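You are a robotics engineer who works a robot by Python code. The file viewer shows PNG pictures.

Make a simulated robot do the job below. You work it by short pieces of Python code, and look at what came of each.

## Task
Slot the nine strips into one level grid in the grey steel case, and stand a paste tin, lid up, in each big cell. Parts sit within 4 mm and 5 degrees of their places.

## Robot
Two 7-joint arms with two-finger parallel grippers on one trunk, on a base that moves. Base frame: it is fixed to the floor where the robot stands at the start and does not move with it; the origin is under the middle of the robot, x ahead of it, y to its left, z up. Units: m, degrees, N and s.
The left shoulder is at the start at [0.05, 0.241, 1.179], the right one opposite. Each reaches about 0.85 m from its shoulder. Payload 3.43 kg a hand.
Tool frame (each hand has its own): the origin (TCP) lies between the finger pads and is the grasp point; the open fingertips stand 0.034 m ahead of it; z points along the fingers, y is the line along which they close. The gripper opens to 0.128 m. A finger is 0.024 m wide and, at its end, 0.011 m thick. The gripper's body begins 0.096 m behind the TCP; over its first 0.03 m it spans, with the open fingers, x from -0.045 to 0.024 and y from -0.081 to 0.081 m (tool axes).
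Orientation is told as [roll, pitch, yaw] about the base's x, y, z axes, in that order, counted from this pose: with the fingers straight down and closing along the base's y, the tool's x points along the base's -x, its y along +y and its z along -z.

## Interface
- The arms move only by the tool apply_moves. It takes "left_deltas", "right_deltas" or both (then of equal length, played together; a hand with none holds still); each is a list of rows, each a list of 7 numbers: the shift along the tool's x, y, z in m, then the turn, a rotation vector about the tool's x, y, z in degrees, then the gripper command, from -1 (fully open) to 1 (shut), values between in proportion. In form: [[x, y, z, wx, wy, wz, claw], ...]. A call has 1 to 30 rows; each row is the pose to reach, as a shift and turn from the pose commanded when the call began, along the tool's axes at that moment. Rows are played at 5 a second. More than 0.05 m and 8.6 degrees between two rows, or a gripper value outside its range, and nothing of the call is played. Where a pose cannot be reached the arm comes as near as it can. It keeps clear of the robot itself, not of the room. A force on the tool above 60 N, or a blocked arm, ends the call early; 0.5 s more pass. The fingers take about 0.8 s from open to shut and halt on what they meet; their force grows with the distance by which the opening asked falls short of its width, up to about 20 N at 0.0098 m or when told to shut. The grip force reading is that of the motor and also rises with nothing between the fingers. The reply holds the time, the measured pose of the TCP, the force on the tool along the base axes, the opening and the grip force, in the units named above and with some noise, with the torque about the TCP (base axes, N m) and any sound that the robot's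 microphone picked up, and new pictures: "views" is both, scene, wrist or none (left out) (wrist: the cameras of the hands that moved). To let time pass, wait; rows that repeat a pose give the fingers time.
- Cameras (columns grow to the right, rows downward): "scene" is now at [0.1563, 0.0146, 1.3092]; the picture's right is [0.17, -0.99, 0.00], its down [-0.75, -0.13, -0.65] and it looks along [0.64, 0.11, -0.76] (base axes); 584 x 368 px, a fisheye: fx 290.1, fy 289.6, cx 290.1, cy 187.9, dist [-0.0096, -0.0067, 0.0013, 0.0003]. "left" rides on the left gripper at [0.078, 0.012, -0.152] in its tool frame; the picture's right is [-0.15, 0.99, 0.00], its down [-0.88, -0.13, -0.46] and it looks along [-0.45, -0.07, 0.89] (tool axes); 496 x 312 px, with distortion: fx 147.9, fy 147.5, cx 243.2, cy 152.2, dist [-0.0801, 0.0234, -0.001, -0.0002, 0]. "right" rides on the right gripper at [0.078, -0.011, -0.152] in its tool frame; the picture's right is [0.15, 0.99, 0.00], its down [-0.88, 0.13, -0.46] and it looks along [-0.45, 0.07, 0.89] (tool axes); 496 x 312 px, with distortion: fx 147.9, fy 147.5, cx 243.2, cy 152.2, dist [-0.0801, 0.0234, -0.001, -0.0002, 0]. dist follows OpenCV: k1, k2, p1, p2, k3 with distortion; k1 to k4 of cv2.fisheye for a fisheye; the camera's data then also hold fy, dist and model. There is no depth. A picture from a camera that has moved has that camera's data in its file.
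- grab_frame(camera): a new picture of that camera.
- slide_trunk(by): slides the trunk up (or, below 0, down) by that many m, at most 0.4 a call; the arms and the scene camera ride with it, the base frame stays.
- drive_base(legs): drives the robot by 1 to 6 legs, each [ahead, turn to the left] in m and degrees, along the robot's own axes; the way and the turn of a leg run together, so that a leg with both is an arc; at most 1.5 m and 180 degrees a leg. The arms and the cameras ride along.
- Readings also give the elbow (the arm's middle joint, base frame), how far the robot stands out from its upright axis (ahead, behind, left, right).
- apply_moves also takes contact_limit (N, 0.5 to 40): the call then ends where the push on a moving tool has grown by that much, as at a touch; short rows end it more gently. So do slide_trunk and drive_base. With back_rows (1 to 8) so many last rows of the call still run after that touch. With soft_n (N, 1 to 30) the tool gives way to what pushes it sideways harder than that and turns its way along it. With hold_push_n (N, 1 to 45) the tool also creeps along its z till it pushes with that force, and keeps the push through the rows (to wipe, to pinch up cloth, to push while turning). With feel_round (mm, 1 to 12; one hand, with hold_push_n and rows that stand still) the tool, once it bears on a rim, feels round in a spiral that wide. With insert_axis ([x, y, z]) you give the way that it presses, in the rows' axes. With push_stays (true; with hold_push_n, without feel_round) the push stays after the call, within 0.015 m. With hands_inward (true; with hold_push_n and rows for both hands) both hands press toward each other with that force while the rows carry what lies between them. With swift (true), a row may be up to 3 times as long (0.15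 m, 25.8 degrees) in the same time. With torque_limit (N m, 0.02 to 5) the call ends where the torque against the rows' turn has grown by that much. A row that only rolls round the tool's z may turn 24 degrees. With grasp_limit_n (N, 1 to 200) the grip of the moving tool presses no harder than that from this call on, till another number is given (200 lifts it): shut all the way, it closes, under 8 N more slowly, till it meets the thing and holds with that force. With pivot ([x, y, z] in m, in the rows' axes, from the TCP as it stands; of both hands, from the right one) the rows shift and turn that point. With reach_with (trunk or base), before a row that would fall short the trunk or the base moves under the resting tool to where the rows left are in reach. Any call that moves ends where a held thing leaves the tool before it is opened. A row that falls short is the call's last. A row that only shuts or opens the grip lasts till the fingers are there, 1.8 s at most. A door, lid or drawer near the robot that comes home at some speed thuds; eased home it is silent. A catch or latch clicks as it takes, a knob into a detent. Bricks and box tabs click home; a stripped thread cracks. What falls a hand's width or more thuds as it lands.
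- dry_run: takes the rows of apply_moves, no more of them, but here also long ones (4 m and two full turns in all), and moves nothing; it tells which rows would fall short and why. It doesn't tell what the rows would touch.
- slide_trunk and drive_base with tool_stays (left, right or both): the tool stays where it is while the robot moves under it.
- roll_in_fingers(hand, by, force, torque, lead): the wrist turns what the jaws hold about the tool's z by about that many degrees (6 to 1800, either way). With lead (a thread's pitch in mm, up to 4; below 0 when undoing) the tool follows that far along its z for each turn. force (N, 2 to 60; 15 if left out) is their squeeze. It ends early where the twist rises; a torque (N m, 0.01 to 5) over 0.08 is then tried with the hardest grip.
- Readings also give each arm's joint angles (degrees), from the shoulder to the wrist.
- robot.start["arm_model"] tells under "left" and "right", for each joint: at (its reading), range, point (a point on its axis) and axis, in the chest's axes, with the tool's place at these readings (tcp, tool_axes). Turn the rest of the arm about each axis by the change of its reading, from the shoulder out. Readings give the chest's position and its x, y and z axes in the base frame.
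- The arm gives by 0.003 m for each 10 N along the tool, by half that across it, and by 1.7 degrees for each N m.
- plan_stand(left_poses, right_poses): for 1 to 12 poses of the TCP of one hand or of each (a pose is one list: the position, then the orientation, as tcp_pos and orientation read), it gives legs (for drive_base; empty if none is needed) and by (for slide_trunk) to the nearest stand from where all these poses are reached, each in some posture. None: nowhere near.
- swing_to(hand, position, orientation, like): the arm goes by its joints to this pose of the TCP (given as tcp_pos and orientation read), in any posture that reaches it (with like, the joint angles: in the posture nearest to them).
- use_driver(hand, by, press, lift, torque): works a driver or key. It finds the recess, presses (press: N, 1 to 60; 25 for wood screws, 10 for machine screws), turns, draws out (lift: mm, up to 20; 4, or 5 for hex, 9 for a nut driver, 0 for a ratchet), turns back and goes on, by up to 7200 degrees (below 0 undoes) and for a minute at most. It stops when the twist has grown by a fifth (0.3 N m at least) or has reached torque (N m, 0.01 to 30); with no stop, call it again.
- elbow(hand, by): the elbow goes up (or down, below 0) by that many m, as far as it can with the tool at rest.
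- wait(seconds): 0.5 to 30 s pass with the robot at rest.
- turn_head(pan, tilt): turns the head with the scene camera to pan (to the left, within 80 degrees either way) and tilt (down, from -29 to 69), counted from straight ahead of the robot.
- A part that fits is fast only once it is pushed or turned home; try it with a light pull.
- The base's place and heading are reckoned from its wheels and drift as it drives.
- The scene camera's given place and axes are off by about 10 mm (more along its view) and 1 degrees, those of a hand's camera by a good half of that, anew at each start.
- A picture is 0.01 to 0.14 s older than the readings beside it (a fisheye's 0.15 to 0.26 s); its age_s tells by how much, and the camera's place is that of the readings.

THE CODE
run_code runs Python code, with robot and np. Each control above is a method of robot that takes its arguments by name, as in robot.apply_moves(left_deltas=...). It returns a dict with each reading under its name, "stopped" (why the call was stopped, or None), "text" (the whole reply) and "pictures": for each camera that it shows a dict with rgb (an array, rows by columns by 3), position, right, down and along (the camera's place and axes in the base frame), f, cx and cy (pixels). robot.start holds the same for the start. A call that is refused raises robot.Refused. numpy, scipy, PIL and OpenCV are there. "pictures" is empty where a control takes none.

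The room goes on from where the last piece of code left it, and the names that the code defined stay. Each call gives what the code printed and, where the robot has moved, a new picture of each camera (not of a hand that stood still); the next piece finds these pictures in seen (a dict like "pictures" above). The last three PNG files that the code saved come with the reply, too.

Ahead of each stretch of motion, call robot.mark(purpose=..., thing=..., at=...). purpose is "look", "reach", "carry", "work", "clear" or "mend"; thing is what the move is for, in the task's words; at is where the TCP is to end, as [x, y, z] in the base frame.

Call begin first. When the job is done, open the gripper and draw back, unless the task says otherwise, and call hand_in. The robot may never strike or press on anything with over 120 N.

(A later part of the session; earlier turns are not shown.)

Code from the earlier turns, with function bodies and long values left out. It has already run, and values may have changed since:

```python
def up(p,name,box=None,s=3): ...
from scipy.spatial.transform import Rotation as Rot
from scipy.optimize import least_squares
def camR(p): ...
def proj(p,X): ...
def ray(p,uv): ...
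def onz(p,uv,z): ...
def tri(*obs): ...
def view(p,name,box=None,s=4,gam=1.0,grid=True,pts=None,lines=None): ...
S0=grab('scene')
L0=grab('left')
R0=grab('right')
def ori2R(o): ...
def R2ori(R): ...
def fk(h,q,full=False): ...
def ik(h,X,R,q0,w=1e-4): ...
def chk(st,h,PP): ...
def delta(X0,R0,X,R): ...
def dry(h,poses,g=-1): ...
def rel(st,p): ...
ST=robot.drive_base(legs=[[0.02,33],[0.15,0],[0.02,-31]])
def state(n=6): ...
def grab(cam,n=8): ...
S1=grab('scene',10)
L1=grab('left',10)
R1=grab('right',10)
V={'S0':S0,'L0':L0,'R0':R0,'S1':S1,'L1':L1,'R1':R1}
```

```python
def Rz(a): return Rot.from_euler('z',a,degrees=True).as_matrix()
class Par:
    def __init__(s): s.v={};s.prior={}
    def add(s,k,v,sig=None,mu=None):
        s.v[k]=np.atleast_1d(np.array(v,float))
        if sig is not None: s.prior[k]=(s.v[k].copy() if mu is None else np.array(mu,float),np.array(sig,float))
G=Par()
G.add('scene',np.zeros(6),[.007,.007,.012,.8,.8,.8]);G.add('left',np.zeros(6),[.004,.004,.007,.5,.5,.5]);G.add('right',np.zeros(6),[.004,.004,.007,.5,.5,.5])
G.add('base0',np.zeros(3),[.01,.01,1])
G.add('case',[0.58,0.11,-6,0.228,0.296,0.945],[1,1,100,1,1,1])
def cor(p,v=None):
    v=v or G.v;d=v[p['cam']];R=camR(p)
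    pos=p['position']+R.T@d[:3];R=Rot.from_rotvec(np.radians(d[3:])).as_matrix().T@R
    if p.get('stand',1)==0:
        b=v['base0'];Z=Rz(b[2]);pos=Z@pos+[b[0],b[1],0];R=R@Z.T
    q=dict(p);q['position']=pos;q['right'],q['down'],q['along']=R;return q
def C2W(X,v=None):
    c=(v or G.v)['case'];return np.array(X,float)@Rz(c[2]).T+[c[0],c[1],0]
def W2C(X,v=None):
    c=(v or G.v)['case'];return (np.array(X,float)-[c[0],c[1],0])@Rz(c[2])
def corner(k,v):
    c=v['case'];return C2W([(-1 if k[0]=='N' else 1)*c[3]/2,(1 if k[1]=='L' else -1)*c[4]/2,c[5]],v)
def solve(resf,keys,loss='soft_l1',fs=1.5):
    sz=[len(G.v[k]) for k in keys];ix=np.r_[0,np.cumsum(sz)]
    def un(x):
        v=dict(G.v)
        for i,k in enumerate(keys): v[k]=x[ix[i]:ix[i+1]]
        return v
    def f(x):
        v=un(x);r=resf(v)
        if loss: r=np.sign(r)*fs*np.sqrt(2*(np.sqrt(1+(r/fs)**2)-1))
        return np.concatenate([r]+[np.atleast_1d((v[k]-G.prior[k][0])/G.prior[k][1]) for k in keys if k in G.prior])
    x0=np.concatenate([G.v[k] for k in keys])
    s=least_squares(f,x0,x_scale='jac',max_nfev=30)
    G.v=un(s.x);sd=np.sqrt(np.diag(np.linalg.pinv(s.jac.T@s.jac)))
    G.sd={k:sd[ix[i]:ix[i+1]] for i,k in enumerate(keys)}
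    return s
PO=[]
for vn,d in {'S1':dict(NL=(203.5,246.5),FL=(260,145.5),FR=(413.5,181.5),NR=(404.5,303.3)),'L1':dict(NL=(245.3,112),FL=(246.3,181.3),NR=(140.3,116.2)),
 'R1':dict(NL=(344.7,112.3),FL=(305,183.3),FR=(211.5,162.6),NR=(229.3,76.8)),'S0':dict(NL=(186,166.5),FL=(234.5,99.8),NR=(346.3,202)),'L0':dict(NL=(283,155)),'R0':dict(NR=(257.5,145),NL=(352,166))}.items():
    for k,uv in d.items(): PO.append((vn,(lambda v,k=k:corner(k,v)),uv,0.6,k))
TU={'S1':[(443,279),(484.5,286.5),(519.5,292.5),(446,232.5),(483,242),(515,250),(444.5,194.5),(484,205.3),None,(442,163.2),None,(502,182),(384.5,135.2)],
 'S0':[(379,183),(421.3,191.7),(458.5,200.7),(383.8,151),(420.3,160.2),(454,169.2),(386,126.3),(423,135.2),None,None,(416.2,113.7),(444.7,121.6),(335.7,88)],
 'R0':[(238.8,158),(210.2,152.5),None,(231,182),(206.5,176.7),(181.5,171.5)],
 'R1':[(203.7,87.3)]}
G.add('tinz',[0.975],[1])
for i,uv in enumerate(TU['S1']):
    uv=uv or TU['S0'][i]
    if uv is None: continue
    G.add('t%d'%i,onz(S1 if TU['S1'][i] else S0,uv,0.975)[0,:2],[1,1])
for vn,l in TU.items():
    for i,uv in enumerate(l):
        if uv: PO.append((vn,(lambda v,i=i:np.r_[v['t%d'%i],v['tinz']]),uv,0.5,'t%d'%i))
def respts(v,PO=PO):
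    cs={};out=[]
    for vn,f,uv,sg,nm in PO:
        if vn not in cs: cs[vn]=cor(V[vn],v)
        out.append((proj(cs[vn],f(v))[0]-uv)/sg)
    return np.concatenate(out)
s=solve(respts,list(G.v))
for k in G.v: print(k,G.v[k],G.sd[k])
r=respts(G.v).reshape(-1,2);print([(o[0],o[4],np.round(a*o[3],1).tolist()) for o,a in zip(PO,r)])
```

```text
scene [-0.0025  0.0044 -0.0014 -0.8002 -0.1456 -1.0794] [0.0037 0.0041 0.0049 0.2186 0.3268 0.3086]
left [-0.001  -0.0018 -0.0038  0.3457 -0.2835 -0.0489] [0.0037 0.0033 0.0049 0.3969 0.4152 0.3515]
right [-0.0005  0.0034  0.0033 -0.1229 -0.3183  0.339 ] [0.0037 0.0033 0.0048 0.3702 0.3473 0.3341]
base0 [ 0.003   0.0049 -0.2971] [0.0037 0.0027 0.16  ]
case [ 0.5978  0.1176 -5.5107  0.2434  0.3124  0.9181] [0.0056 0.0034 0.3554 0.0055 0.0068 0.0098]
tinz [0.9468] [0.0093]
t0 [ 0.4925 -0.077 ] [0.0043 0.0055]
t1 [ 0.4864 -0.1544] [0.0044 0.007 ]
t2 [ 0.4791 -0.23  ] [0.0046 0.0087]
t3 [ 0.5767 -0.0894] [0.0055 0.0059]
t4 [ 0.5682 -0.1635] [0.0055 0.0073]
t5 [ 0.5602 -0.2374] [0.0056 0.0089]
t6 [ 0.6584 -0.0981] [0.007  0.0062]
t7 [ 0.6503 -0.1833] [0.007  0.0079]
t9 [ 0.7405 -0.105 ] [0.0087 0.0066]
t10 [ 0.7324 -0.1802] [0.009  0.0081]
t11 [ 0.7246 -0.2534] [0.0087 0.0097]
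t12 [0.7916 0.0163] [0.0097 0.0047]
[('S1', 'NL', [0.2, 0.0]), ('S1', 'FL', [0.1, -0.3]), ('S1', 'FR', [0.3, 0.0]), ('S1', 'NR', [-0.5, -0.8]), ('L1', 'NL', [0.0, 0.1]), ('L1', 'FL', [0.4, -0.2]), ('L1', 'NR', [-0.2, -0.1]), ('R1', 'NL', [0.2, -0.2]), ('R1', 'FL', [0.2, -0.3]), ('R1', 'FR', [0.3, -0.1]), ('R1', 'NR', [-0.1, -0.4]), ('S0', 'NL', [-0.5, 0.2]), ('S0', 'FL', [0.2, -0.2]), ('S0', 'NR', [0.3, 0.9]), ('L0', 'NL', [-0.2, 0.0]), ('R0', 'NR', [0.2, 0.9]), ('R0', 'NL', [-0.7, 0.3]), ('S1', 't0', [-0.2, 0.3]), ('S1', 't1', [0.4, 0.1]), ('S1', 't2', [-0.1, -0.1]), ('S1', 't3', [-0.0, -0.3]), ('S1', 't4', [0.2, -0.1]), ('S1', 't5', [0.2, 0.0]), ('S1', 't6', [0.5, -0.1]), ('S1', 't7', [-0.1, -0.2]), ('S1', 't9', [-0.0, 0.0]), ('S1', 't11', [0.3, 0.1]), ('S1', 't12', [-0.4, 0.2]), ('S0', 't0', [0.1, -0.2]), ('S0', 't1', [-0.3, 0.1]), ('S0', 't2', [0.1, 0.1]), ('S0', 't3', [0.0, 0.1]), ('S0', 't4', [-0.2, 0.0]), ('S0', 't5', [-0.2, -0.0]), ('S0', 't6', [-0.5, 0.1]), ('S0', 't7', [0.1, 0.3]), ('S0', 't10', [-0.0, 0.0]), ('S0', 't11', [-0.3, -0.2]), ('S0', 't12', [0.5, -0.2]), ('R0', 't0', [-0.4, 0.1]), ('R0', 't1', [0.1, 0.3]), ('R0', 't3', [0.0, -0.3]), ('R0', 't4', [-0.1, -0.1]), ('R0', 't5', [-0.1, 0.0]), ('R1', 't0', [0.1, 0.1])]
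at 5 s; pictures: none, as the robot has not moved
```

```python
c=cor(L1);print(onz(c,[(254.2,116.5),(253.2,196),(263,116.5),(260,196),(272,116.5),(266.7,196),(281,116.5),(274,196)],0.918))
print(onz(c,[(288.5,128),(281.5,188.5),(323,128),(309.5,188)],0.918))
print(tri((cor(L1),(253.2,194.5)),(cor(S1),(261.5,124))))
print(tri((cor(L1),(254.2,118.5)),(cor(S1),(196.5,230))))
print(tri((cor(L1),(323,128.5)),(cor(S1),(118,186.5)),(cor(R1),(398.5,151))))
print('floor',tri((cor(S1),(264.5,168)),(cor(L1),(244,171.7))))
print('outer bottom NR',tri((cor(S1),(391.5,315)),(cor(R0),(257,138.5)),(cor(S0),(342,222))))
from scipy.spatial.transform import Slerp
CMD={h:(np.array(ST[h+'_tcp_pos']),ori2R(ST[h+'_orientation'])) for h in('left','right')}
GR={'left':-1.,'right':-1.}
def gw(w): return float(np.clip(1-2*w/0.128,-1,1))
def mkpath(h,wps,R1=None,g1=None,rad=0.04,vmax=0.04,wmax=7.5,rot=(0,1),gr=(0,1),n=None,acc=0.014):
    X0,R0=CMD[h];R1=R0 if R1 is None else R1;g0=GR[h];g1=g0 if g1 is None else g1
    P=[X0]+[np.array(w,float) for w in wps];D=[P[0]]
    for i in range(1,len(P)-1):
        a=P[i-1]-P[i];b=P[i+1]-P[i];la=np.linalg.norm(a);lb=np.linalg.norm(b)
        r=rad[i-1] if hasattr(rad,'__len__') else rad
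        A=P[i]+a/la*min(r,la*(1 if i==1 else .5));B=P[i]+b/lb*min(r,lb*(1 if i==len(P)-2 else .5))
        for t in np.linspace(0,1,15): D.append((1-t)**2*A+2*t*(1-t)*P[i]+t*t*B)
    D.append(P[-1]);D=np.array(D);s=np.r_[0,np.cumsum(np.linalg.norm(np.diff(D,axis=0),axis=1)+1e-9)]
    rv=Rot.from_matrix(R0.T@R1).as_rotvec();ang=np.degrees(np.linalg.norm(rv))
    def build(n):
        t=np.arange(1,n+1)/n;k=min(0.5,2.5/n)
        u=np.where(t<k,t*t/(2*k),np.where(t>1-k,1-k-(1-t)**2/(2*k),t-k/2))/(1-k)
        X=np.stack([np.interp(u*s[-1],s,D[:,j]) for j in range(3)],1)
        fr=np.clip((u-rot[0])/(rot[1]-rot[0]),0,1);fg=np.clip((u-gr[0])/(gr[1]-gr[0]),0,1)
        return X,fr,fg
    if n is None:
        for n in range(1,31):
            X,fr,fg=build(n);st=np.linalg.norm(np.diff(np.vstack([X0,X]),axis=0),axis=1)
            if st.max()<=vmax and st[0]<=acc and np.diff(np.r_[0,fr]).max()*ang<=wmax: break
    X,fr,fg=build(n)
    return [(X[i],R0@Rot.from_rotvec(rv*fr[i]).as_matrix(),g0+(g1-g0)*fg[i]) for i in range(n)]
def rows(h,path): return [[float(x) for x in delta(*CMD[h],X,R)]+[float(g)] for X,R,g in path]
LOG=[]
def play(left=None,right=None,dry=False,**kw):
    global ST
    pp={h:list(p) for h,p in(('left',left),('right',right)) if p}
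    n=max(len(p) for p in pp.values())
    for p in pp.values(): p+=[p[-1]]*(n-len(p))
    a={h+'_deltas':rows(h,p) for h,p in pp.items()}
    if dry: return robot.dry_run(**a)['text']
    ST=robot.apply_moves(**a,**kw);LOG.append(ST)
    for h,p in pp.items():
        GR[h]=p[-1][2]
        CMD[h]=(p[-1][0],p[-1][1]) if not ST['stopped'] else (np.array(ST[h+'_tcp_pos']),ori2R(ST[h+'_orientation']))
        print(h,'t',ST['time'],'pos',ST[h+'_tcp_pos'],'cmd',np.round(p[-1][0],4),'ori',ST[h+'_orientation'],'F',ST[h+'_force'],'T',ST[h+'_wrist_torque'],'w',ST[h+'_gripper_width'],'gf',ST[h+'_grip_force'])
    extra=[l for l in ST['text'].split('\n') if not l.startswith(('left_','right_','time','trunk travel','robot x','stands','chest','head'))]
    if extra or ST['stopped']: print('NOTE',ST['stopped'],extra)
    return ST
def Y(a): return ori2R([0,0,a])
```

```text
[[0.5072 0.3086 0.918 ]
 [0.8077 0.2781 0.918 ]
 [0.5101 0.3338 0.918 ]
 [0.8109 0.3038 0.918 ]
 [0.5131 0.3595 0.918 ]
 [0.8141 0.3292 0.918 ]
 [0.5161 0.3854 0.918 ]
 [0.8177 0.3569 0.918 ]]
[[0.5533 0.4073 0.918 ]
 [0.7841 0.3854 0.918 ]
 [0.565  0.5126 0.918 ]
 [0.7959 0.4904 0.918 ]]
(array([0.8008, 0.2783, 0.9186]), [array([-0.1,  0.2]), array([-0.3,  0.4])])
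(array([0.5138, 0.3071, 0.9213]), [array([-0.3,  0.6]), array([-0.8,  0.8])])
(array([0.5694, 0.516 , 0.9148]), [array([0.5, 0.4]), array([ 0.7, -0.3]), array([ 0.3, -0.8])])
floor (array([0.7297, 0.2529, 0.86  ]), [array([ 0.6, -0.8]), array([ 0.2, -0.5])])
outer bottom NR (array([ 0.4583, -0.0252,  0.865 ]), [array([ 0.3, -0.5]), array([-0.3, -0.6]), array([-0.7, -0.5])])
at 5 s; pictures: none, as the robot has not moved
```

```python
pl=mkpath('left',[[0.6575,0.2933,1.02]],Y(-5.8),gw(0.020))
pr=mkpath('right',[[0.56,-0.25,1.07]],Y(-5.8),gw(0.064))
print(len(pl),len(pr),play(pl,pr,dry=True))
robot.mark(purpose="reach",thing="first brown strip",at=[0.6575,0.2933,1.02])
play(pl,pr)
def snap(tag,cams=('scene','left','right'),n=6):
    for c in cams:
        p=grab(c,n);p['st']=ST;V[c[0].upper()+tag]=p
snap('2')
view(V['L2'],'a.png',(100,0,400,230),5,0.7)
view(V['S2'],'b.png',(100,60,430,330),4,0.7)
```

```text
9 10 every row is in reach
left t 7.6 pos [0.658, 0.2928, 1.0198] cmd [0.6575 0.2933 1.02  ] ori [-0.1, 0.1, -5.7] F [1.3, -0.2, -0.7] T [0.03, 0.02, -0.01] w 0.0203 gf 0.1
right t 7.6 pos [0.561, -0.2508, 1.0699] cmd [ 0.56 -0.25  1.07] ori [-0.1, 0.1, -6.0] F [-0.7, 0.5, 0.0] T [0.02, 0.02, 0.01] w 0.0689 gf 0.1
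NOTE None ["left joints allow a turn about the tool's z of: [210.0, -130.0]", "right joints allow a turn about the tool's z of: [300.0, -40.0]"]
at 8 s; pictures: scene, right, left, a.png, b.png
```

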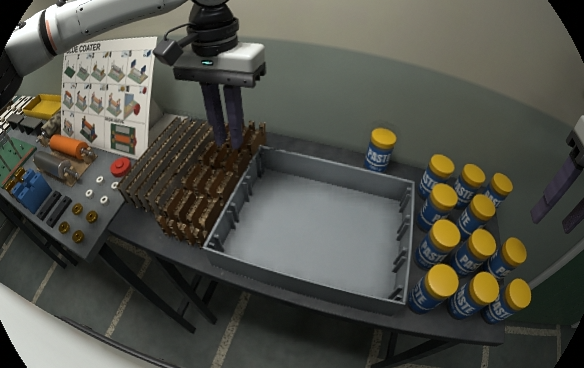

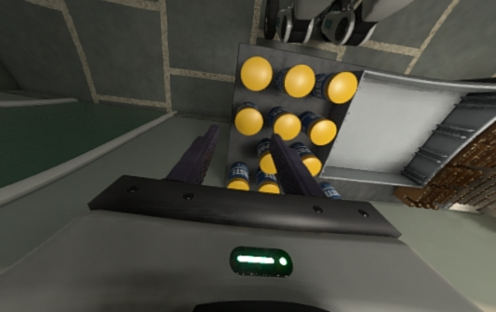

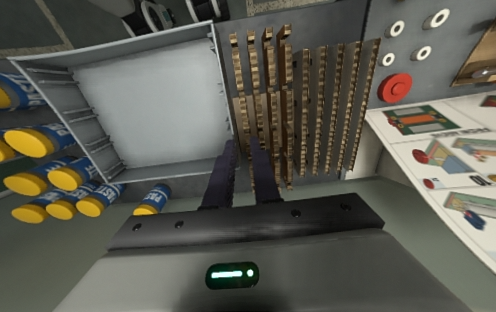

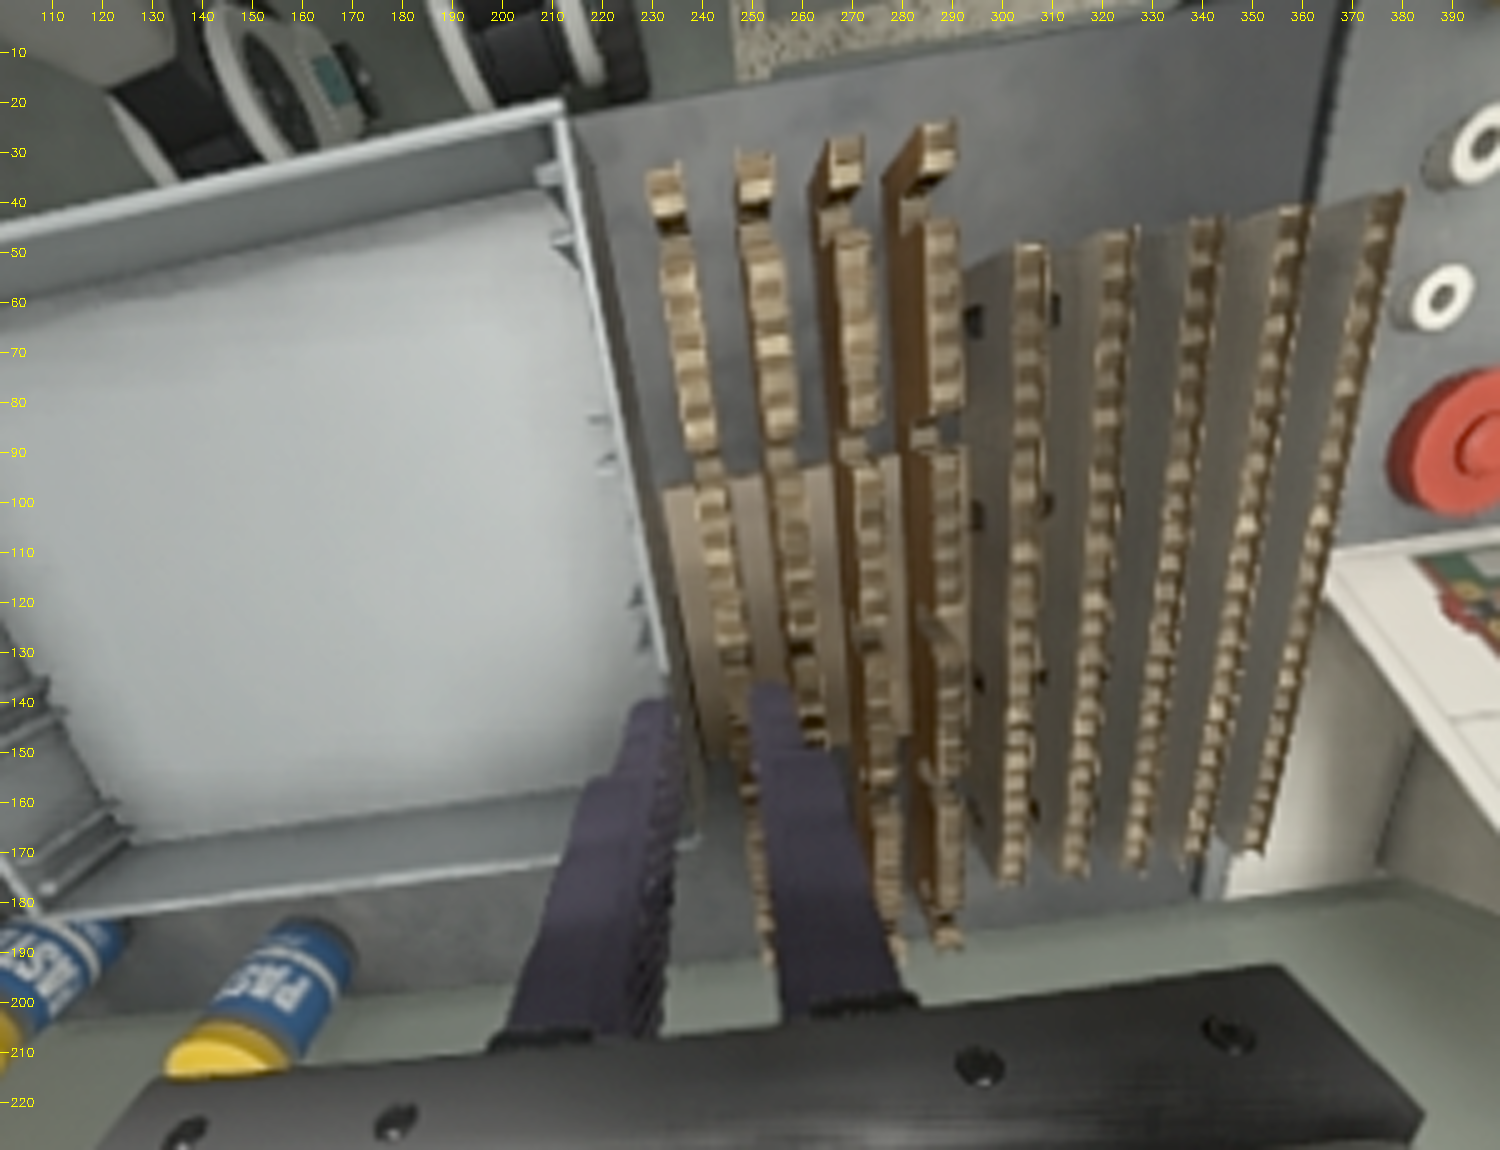

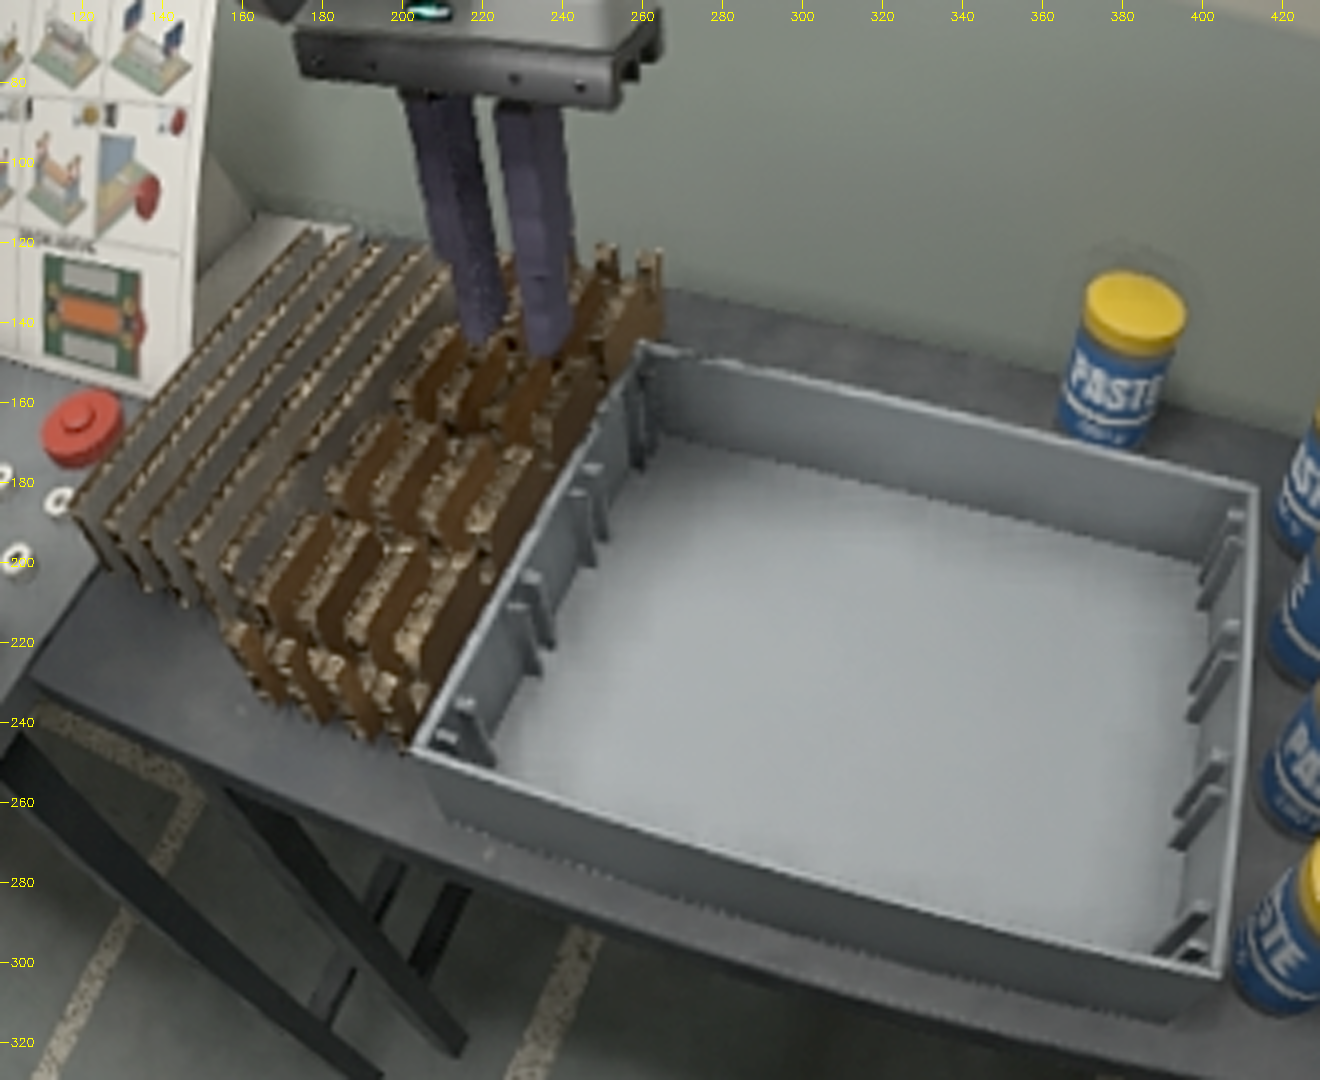

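```python
from scipy.ndimage import map_coordinates
from scipy.special import ndtr
def lum(p):
    if 'lum' not in p: p['lum']=p['rgbf']@np.array([.3,.59,.11],np.float32)
    return p['lum']
SS=np.arange(-5,5.01,0.25)
def profile(img,uv,t,n,half=1.5):
    a=np.linspace(-half,half,max(3,int(2*half)+1))
    P=uv[None,None]+a[:,None,None]*t+SS[None,:,None]*n
    return map_coordinates(img,[P[...,1],P[...,0]],order=3 if False else 1,mode='nearest').mean(0)
def tn(c,X,T):
    uv=proj(c,X)[0];t=proj(c,X+1e-3*T)[0]-uv;t/=np.linalg.norm(t);return uv,t,np.array([-t[1],t[0]])
def inimg(p,uv,m=6):
    H,W=p['rgb'].shape[:2];return m<uv[0]<W-m and m<uv[1]<H-m
def ridge(pr,w,rng=2.5,sig=0.65):
    best=None
    for s0 in np.arange(-rng,rng+.01,0.1):
        m=np.abs(SS-s0)<w/2+2.0
        f1=ndtr((SS[m]-s0+w/2)/sig);f2=ndtr((SS[m]-s0-w/2)/sig);A=np.stack([1-f1,f1-f2,f2],1)
        c,res,_,_=np.linalg.lstsq(A,pr[m],rcond=None);e=np.sqrt(np.mean((A@c-pr[m])**2));amp=c[1]-max(c[0],c[2])
        if amp>12:
            q=e/amp
            if best is None or q<best[1]: best=(s0,q,amp)
    return best
def step(pr,sign,rng=2.5):
    g=np.convolve(np.gradient(pr,0.25),np.hanning(7)/np.hanning(7).sum(),'same')
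    g=g*sign if sign else np.abs(g)
    m=np.where(np.abs(SS)<=rng)[0];i=m[np.argmax(g[m])]
    if i in(m[0],m[-1]): return None
    k=slice(max(i-4,0),i+5);w=np.clip(g[k]-0.4*g[i],0,None)
    if w.sum()<=0: return None
    return (SS[k]*w).sum()/w.sum(),g[i]
RIM={'N':('NL','NR'),'F':('FL','FR'),'L':('NL','FL'),'R':('NR','FR')}
def rimpts(v,side,ts):
    a,b=[corner(k,v) for k in RIM[side]];return a+ts[:,None]*(b-a)
EO={}
def meas_rim(vn,rng=2.5,sides='NFLR',qmax=0.06):
    p=V[vn];c=cor(p)
    for sd in sides:
        ts=np.linspace(.04,.96,24);X=rimpts(G.v,sd,ts);T=X[-1]-X[0];T/=np.linalg.norm(T);N=np.cross(T,[0,0,1]);keep=[];U=[];NN=[]
        for t_,x in zip(ts,X):
            if (x-c['position'])@c['along']<0.3*np.linalg.norm(x-c['position']): continue
            uv,t,n=tn(c,x,T)
            if not inimg(p,uv): continue
            w=abs((proj(c,x+N*.0015)[0]-proj(c,x-N*.0015)[0])@n)
            r=ridge(profile(lum(p),uv,t,n,2),max(w,.8),rng)
            if r and r[1]<qmax and r[2]>20 and abs(r[0])<rng-.05: keep.append(t_);U.append(uv+n*r[0]);NN.append(n)
        EO.pop((vn,'rim'+sd),None)
        if len(keep)>2: EO[vn,'rim'+sd]=((lambda v,sd=sd,k=np.array(keep):rimpts(v,sd,k)),np.array(U),np.array(NN),0.5)
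G.add('tinr',[0.0245],[1])
TINS=[i for i in range(13) if 't%d'%i in G.v]
def tinpts(v,i,an): return np.r_[v['t%d'%i],v['tinz']]+v['tinr'][0]*np.stack([np.cos(an),np.sin(an),0*an],1)
def meas_tin(vn,ids=None,rng=2.5):
    p=V[vn];c=cor(p);im=p['rgbf']
    for i in ids or TINS:
        an=np.arange(16)*np.pi/8;X=tinpts(G.v,i,an);C=X.mean(0);keep=[];U=[];NN=[]
        EO.pop((vn,'tin%d'%i),None)
        if (C-c['position'])@c['along']<0.45*np.linalg.norm(C-c['position']): continue
        cu=proj(c,C)[0]
        for a,x in zip(an,X):
            uv,t,n=tn(c,x,np.array([-np.sin(a),np.cos(a),0]))
            if not inimg(p,uv): continue
            if n@(uv-cu)<0:n=-n
            r=step(profile(im[...,0],uv,t,n,1),-1,rng)
            if r is None or r[1]<12: continue
            q=uv+n*(r[0]-1.8);col=im[int(round(q[1])),int(round(q[0]))]
            if col[0]-col[2]<50: continue
            keep.append(a);U.append(uv+n*r[0]);NN.append(n)
        if len(keep)>=11: EO[vn,'tin%d'%i]=((lambda v,i=i,k=np.array(keep):tinpts(v,i,k)),np.array(U),np.array(NN),0.7)
def resedge(v,keys=None):
    cs={};out=[]
    for k in keys or EO:
        f,U,N,sg=EO[k]
        if k[0] not in cs: cs[k[0]]=cor(V[k[0]],v)
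        out.append(((proj(cs[k[0]],f(v))-U)*N).sum(1)/sg)
    return np.concatenate(out)
def report(pre=''):
    for vn in V:
        s=''
        for k in EO:
            if k[0]==vn and k[1].startswith(pre):
                r=resedge(G.v,[k])*EO[k][3];s+=' %s(%d) %.2f/%.2f'%(k[1],len(r),np.median(r),np.median(np.abs(r)))
        if s: print(vn,s)
for vn,d in {'L2':dict(NL=(211.3,21),FR=(107.5,183.5)),'S2':dict(NL=(203.5,246.5),FL=(260,145.5),FR=(413.5,181.5),NR=(404.5,303.3))}.items():
    for k,uv in d.items(): PO.append((vn,(lambda v,k=k:corner(k,v)),uv,0.6,k))
solve(respts,[k for k in G.v if k!='tinr']);print(G.v['case'])
for it in range(3):
    for vn in V: meas_rim(vn);meas_tin(vn)
    solve(resedge,list(G.v),fs=1.)
for k in G.v: print(k,G.v[k],G.sd[k])
report()
```

```text
[ 0.5992  0.1174 -5.6136  0.245   0.3142  0.9164]
scene [ 0.0037  0.0094 -0.0083 -0.5324 -0.0632 -1.1703] [0.0022 0.0027 0.0035 0.0645 0.0898 0.0824]
left [-0.0115 -0.006  -0.0099  0.1729  0.0738 -0.1268] [0.0022 0.0024 0.004  0.0848 0.0778 0.1047]
right [-0.0088  0.0006 -0.004   0.0775 -0.1219  0.2575] [0.0022 0.0023 0.0037 0.1305 0.0753 0.0703]
base0 [ 0.0026  0.0026 -0.1851] [0.0004 0.0007 0.0593]
case [ 0.5929  0.11   -5.461   0.2445  0.3125  0.9209] [0.0021 0.0023 0.1    0.0004 0.0004 0.004 ]
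tinz [0.9499] [0.0039]
t0 [ 0.488  -0.0862] [0.0019 0.0022]
t1 [ 0.4822 -0.1655] [0.0019 0.0022]
t2 [ 0.4745 -0.2405] [0.0019 0.0021]
t3 [ 0.5727 -0.0988] [0.002  0.0023]
t4 [ 0.565  -0.1738] [0.002  0.0022]
t5 [ 0.5572 -0.2487] [0.002  0.0022]
t6 [ 0.6559 -0.1073] [0.002  0.0023]
t7 [ 0.6483 -0.1934] [0.002  0.0023]
t9 [ 0.7387 -0.1157] [0.0021 0.0024]
t10 [ 0.7311 -0.1908] [0.0021 0.0024]
t11 [ 0.7233 -0.2659] [0.0021 0.0023]
t12 [0.788  0.0085] [0.0022 0.0025]
tinr [0.0261] [0.0001]
S0  rimN(6) 0.15/0.15 rimF(23) 0.11/0.11 rimL(14) -0.04/0.09 rimR(5) 0.21/0.21 tin0(16) 0.05/0.08 tin1(16) 0.07/0.11 tin2(16) 0.04/0.08 tin3(16) -0.05/0.11 tin4(16) 0.04/0.15 tin5(16) 0.04/0.13 tin6(15) 0.01/0.07 tin7(16) 0.08/0.11 tin9(12) 0.00/0.10 tin10(16) -0.09/0.13 tin11(16) 0.02/0.14 tin12(16) 0.02/0.09
L0  rimL(17) 0.00/0.11 rimR(18) -0.30/0.30 tin1(14) 0.39/0.43 tin6(12) 0.31/0.40
R0  rimN(7) -0.30/0.30 rimL(5) 0.29/0.29 tin0(16) -0.16/0.25 tin1(16) -0.03/0.28 tin3(16) -0.10/0.25 tin4(16) -0.07/0.15 tin5(16) 0.14/0.34
S1  rimN(8) 0.04/0.09 rimF(19) 0.01/0.09 rimL(11) -0.00/0.10 rimR(13) 0.10/0.10 tin0(16) 0.00/0.06 tin1(16) 0.09/0.09 tin2(16) -0.02/0.04 tin3(15) 0.07/0.08 tin4(16) -0.05/0.11 tin5(16) -0.01/0.08 tin6(16) -0.07/0.14 tin7(14) -0.01/0.08 tin9(16) 0.04/0.14 tin11(16) 0.09/0.20 tin12(16) 0.11/0.13
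L1  rimN(7) -0.22/0.22 rimF(17) -0.30/0.30 rimL(11) -0.20/0.20 rimR(22) 0.15/0.15 tin0(16) 0.05/0.17 tin1(16) 0.10/0.24 tin2(16) 0.13/0.33 tin3(16) -0.09/0.33 tin4(16) 0.05/0.28 tin5(16) -0.11/0.25 tin12(15) 0.05/0.18
R1  rimN(22) -0.06/0.11 rimF(24) 0.21/0.21 rimL(14) 0.13/0.13 rimR(8) -0.35/0.35 tin0(16) -0.07/0.07 tin1(16) -0.06/0.07 tin2(16) -0.07/0.14 tin3(13) -0.06/0.10 tin4(16) -0.17/0.23 tin5(16) 0.03/0.21 tin6(12) -0.02/0.16 tin9(16) -0.26/0.26
S2  rimN(7) -0.11/0.11 rimF(21) -0.09/0.09 rimL(7) -0.10/0.10 rimR(11) 0.00/0.00 tin0(16) -0.02/0.03 tin1(16) 0.06/0.11 tin2(16) 0.01/0.15 tin3(16) -0.01/0.07 tin4(16) 0.00/0.08 tin5(16) 0.05/0.08 tin6(16) -0.07/0.11 tin7(15) 0.01/0.10 tin9(16) 0.05/0.09 tin10(16) 0.07/0.11 tin11(16) 0.01/0.06 tin12(16) 0.01/0.10
L2  rimF(20) 0.09/0.09 rimL(8) 0.09/0.15 rimR(8) -0.03/0.07 tin3(14) -0.19/0.22 tin6(16) -0.01/0.07 tin7(13) -0.20/0.20 tin9(16) -0.02/0.10 tin10(16) -0.03/0.15 tin11(16) -0.12/0.24
R2  rimN(10) 0.19/0.19 rimF(24) -0.10/0.10 rimL(4) 0.21/0.21 rimR(3) -0.07/0.13 tin0(16) 0.04/0.09 tin1(16) 0.07/0.09 tin2(16) 0.06/0.13 tin3(16) -0.05/0.14 tin4(15) -0.04/0.10 tin5(16) -0.00/0.09
at 8 s; pictures: none, as the robot has not moved
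```

```python
V['L0']['st']=V['R0']['st']=V['S0']['st']=robot.start
def mountfit():
    out={}
    for h in('left','right'):
        ps=[p for p in V.values() if p['cam']==h and 'st' in p]
        T=[];Q=[]
        for p in ps:
            s=p['st'];R=ori2R(s[h+'_orientation']);T.append(R.T@(p['position']-s[h+'_tcp_pos']));Q.append(camR(p)@R)
        out[h]=(np.array(T),np.array(Q))
    return out
ST1={'left_tcp_pos':[0.488,0.2829,1.1889],'left_orientation':[-0.1,0,1.5],'right_tcp_pos':[0.5308,0.0204,1.1507],'right_orientation':[0.1,0.1,1.5],'left_gripper_width':0.128,'right_gripper_width':0.128}
for k in('S1','L1','R1'): V[k]['st']=ST1
mf=mountfit()
for h in mf: print(h,mf[h][0],mf[h][1].mean(0))
def orth(M): U,_,Vt=np.linalg.svd(M);return U@Vt
Mi=np.diag([1,-1,1.]);Ci=np.diag([-1,1,1.])
Tm=np.vstack([mf['left'][0],mf['right'][0]@Mi]).mean(0);Qm=orth(np.vstack([mf['left'][1],Ci@mf['right'][1]@Mi]).mean(0));print(Tm,Qm)
MOUNT={'left':(Tm,Qm),'right':(Mi@Tm,Ci@Qm@Mi)}
def tcp_of(p):
    T,Q=MOUNT[p['cam']];R=Q.T@camR(p);return p['position']-R@T if False else (p['position']-R.T@T,R.T)
print(tcp_of(V['L2'])[0],R2ori(tcp_of(V['L2'])[1]),tcp_of(V['R2'])[0],R2ori(tcp_of(V['R2'])[1]))
G.add('fing',[0.012,0.012,0.011,0.034],[.001,.001,.001,.0005])
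WID={'0':(.128,.128),'1':(.128,.128),'2':(.020,.064)}
def T2W(tag,h,X,v=None):
    p=V[h[0].upper()+tag];t,R=tcp_of(p);X=np.array(X,float)@R.T+t
    if p.get('stand',1)==0:
        b=(v or G.v)['base0'];X=X@Rz(b[2]).T+[b[0],b[1],0]
    return X
def flines(tag,h):
    w=WID[tag][h=='right']/2;f=G.v['fing'];L=[]
    for s in(-1,1):
        for x in(-f[0],f[0]):
            L+=[[(x,s*w,-.09),(x,s*w,f[3])],[(x,s*(w+f[2]),0),(x,s*(w+f[2]),f[3])],[(x,s*w,f[3]),(x,s*(w+f[2]),f[3])]]
        L+=[[(-f[0],s*w,f[3]),(f[0],s*w,f[3])],[(-f[0],s*(w+f[2]),f[3]),(f[0],s*(w+f[2]),f[3])]]
    return [T2W(tag,h,l) for l in L]
view(cor(V['L1']),'a.png',(160,110,340,220),8,0.5,lines=flines('1','left'))
view(cor(V['S1']),'b.png',(40,0,260,160),6,0.5,lines=flines('1','left'))
view(cor(V['L2']),'c.png',(190,110,300,220),10,0.5,lines=flines('2','left'))
```

```text
left [[ 0.0775  0.0114 -0.1513]
 [ 0.078   0.0113 -0.1504]
 [ 0.0781  0.0115 -0.1521]] [[-0.1466  0.9892  0.0006]
 [-0.8806 -0.1302 -0.4557]
 [-0.4507 -0.0673  0.8902]]
right [[ 0.0781 -0.0108 -0.1527]
 [ 0.0768 -0.0111 -0.1521]
 [ 0.0768 -0.0099 -0.15  ]] [[ 0.1452  0.9894 -0.0002]
 [-0.8809  0.1291 -0.4553]
 [-0.4504  0.0663  0.8904]]
[ 0.0775  0.011  -0.1514] [[-0.1459  0.9893  0.0004]
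 [-0.8808 -0.1297 -0.4555]
 [-0.4505 -0.0668  0.8902]]
[0.6575 0.293  1.0205] [-0.1818  0.0579 -5.7358] [ 0.5619 -0.2498  1.0685] [-0.0748  0.106  -6.0522]
at 8 s; pictures: a.png, b.png, c.png
```

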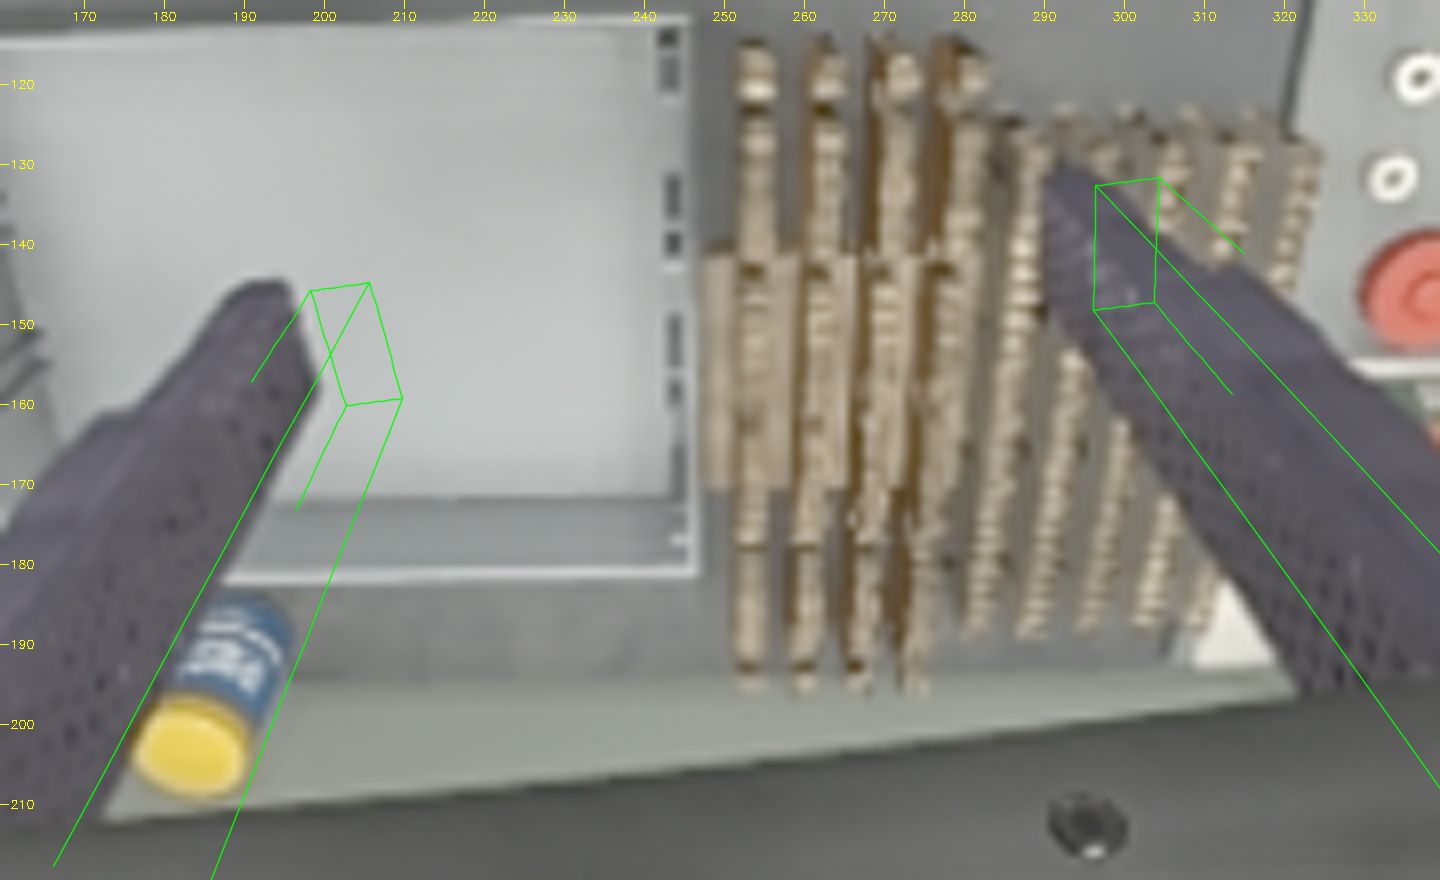

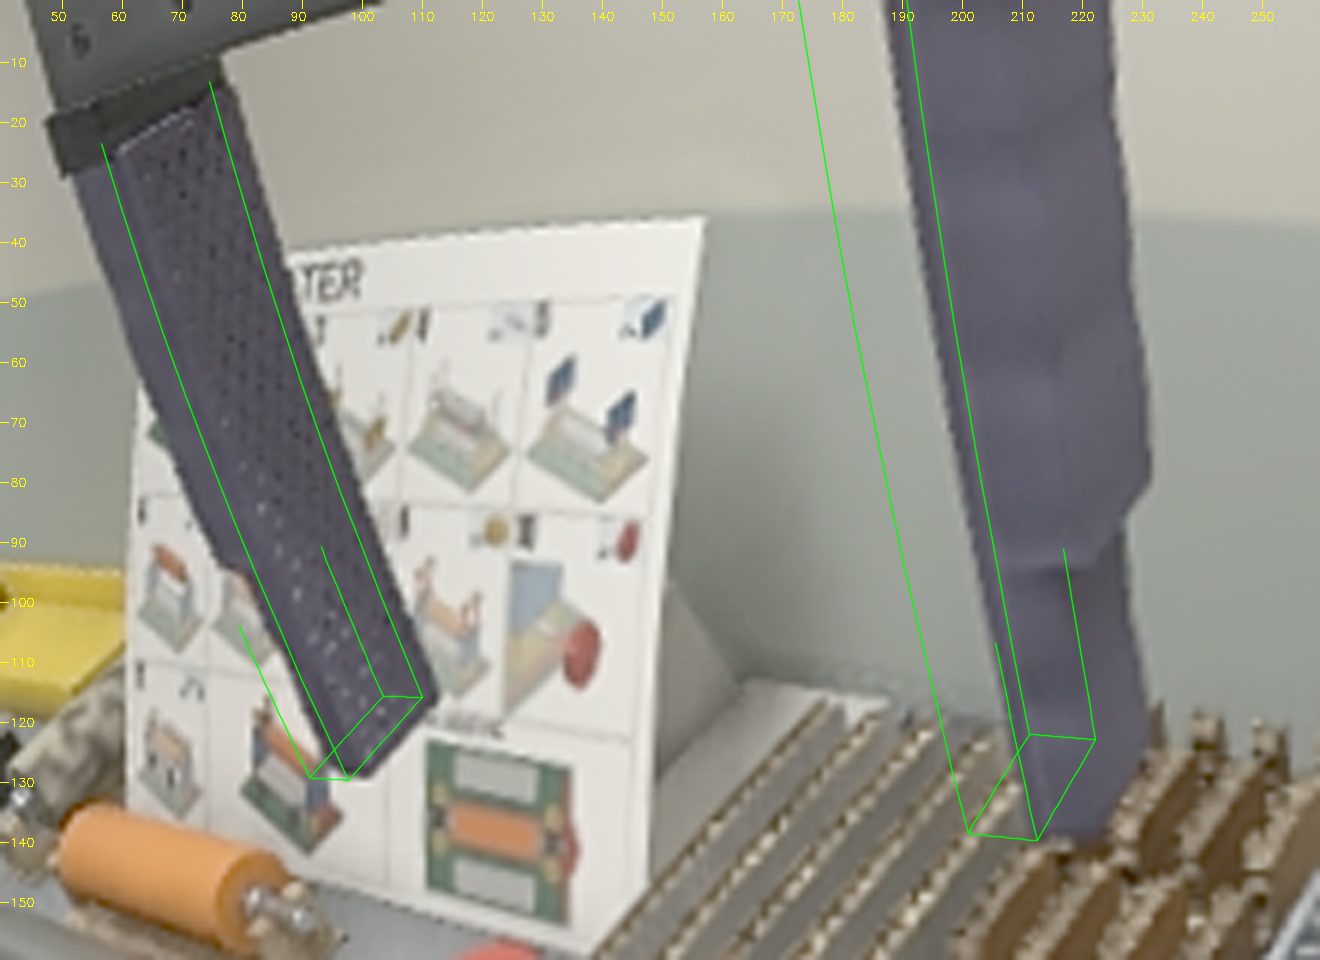

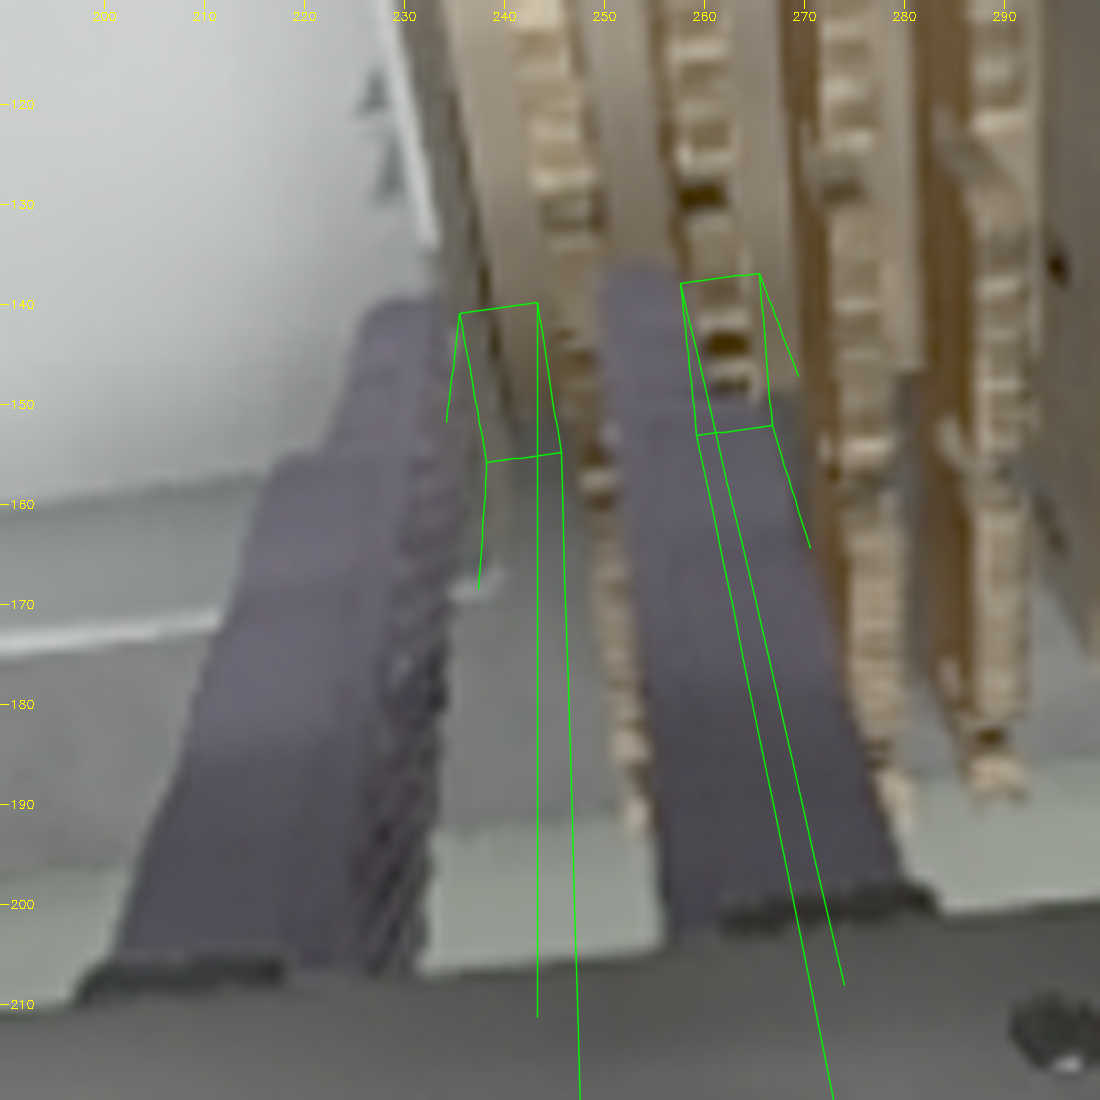

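```python
def prep(vn):
    p=V[vn];p['vn']=vn
    if 'raw' in p: return
    p['raw']={k:p[k].copy() for k in('position','right','down','along')}
    if p['cam']!='scene':
        h=p['cam'];t,R=tcp_of(p);s=p['st']
        t=(t+np.array(s[h+'_tcp_pos']))/2;R=orth(R+ori2R(s[h+'_orientation']));T,Q=MOUNT[h]
        p['position']=t+R@T;p['right'],p['down'],p['along']=Q@R.T
    G.add('n'+vn,np.zeros(6),[.0004]*3+[.07]*3)
for vn in V: prep(vn)
def nom(p,v):
    d=v['n'+p['vn']];Rn=Rot.from_rotvec(np.radians(d[3:])).as_matrix()
    pos=p['position']+d[:3];R=camR(p)@Rn.T
    if p.get('stand',1)==0:
        b=v['base0'];Z=Rz(b[2]);pos=Z@pos+[b[0],b[1],0];R=R@Z.T
    return pos,R
def cor(p,v=None):
    v=v or G.v;d=v[p['cam']];pos,R=nom(p,v)
    q=dict(p);q['position']=pos+R.T@d[:3];q['right'],q['down'],q['along']=Rot.from_rotvec(np.radians(d[3:])).as_matrix().T@R;return q
def tcp(vn,v=None):
    p=V[vn];pos,R=nom(p,v or G.v);T,Q=MOUNT[p['cam']];R=(Q.T@R).T;return pos-R@T,R
def T2W(tag,h,X,v=None):
    t,R=tcp(h[0].upper()+tag,v);return np.array(X,float)@R.T+t
def fpt(tag,h,s,sx,out,v):
    f=v['fing'];return T2W(tag,h,[sx*f[0],s*(WID[tag][h=='right']/2+out*f[2]),f[3]],v)
FP=[('L1','left',-1,1,0,(195.7,144.7)),('L1','left',-1,-1,0,(199.4,157.8)),('L1','left',1,1,0,(290.3,130.3)),('L2','left',1,1,0,(249.7,136)),('L2','left',-1,1,0,(233,139.3)),
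('S1','left',1,1,0,(101,129)),('S1','left',1,-1,0,(112.7,116.5)),('S1','left',-1,1,0,(211,139.5)),('S1','right',-1,-1,0,(476.5,169.5)),('S1','right',-1,1,0,(481.5,185)),('R1','right',1,1,0,(293,136)),('R1','right',1,-1,0,(289,150))]
PF=[(vn,(lambda v,a=(vn[1:],h,s,sx,o):fpt(*a,v)),uv,0.7,'f') for vn,h,s,sx,o,uv in FP]
main=lambda:[k for k in G.v if not k.startswith('n')]
solve(lambda v:np.r_[resedge(v),respts(v,PF)],main(),fs=1.)
print(np.round(respts(G.v,PF).reshape(-1,2)*.7,1))
for k in ('scene','left','right','case','fing','tinz'): print(k,G.v[k],G.sd[k])
view(cor(V['L1']),'a.png',(160,110,340,220),8,0.5,lines=flines('1','left'))
view(cor(V['S1']),'b.png',(40,0,560,200),3,0.5,lines=flines('1','left')+flines('1','right'))
view(cor(V['L2']),'c.png',(190,110,300,220),10,0.5,lines=flines('2','left'))
```

```text
[[ 0.3 -0.7]
 [ 0.9 -0.1]
 [-1.4  1.4]
 [-0.9  0.9]
 [ 1.2 -0.5]
 [-0.3  0.5]
 [-0.2 -0.2]
 [-1.6 -0.2]
 [-0.2 -0.4]
 [-0.3 -0.8]
 [-1.1 -0.6]
 [-1.7  0. ]]
scene [-0.0056  0.0061 -0.0012 -0.5042 -0.0562 -1.3436] [0.0007 0.0005 0.0007 0.0569 0.0775 0.0525]
left [ 0.0013 -0.0047 -0.0043  0.1085  0.0031 -0.2832] [0.0005 0.0006 0.0009 0.0667 0.0576 0.0678]
right [-0.0008  0.0064  0.0024 -0.0079 -0.1178  0.0271] [0.0006 0.0008 0.0008 0.1048 0.0613 0.0428]
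case [ 0.6     0.1202 -5.2595  0.246   0.3139  0.9159] [0.0005 0.0004 0.0699 0.0003 0.0004 0.0008]
fing [0.0111 0.012  0.011  0.034 ] [0.0003 0.001  0.001  0.0005]
tinz [0.9449] [0.0008]
at 8 s; pictures: a.png, b.png, c.png
```

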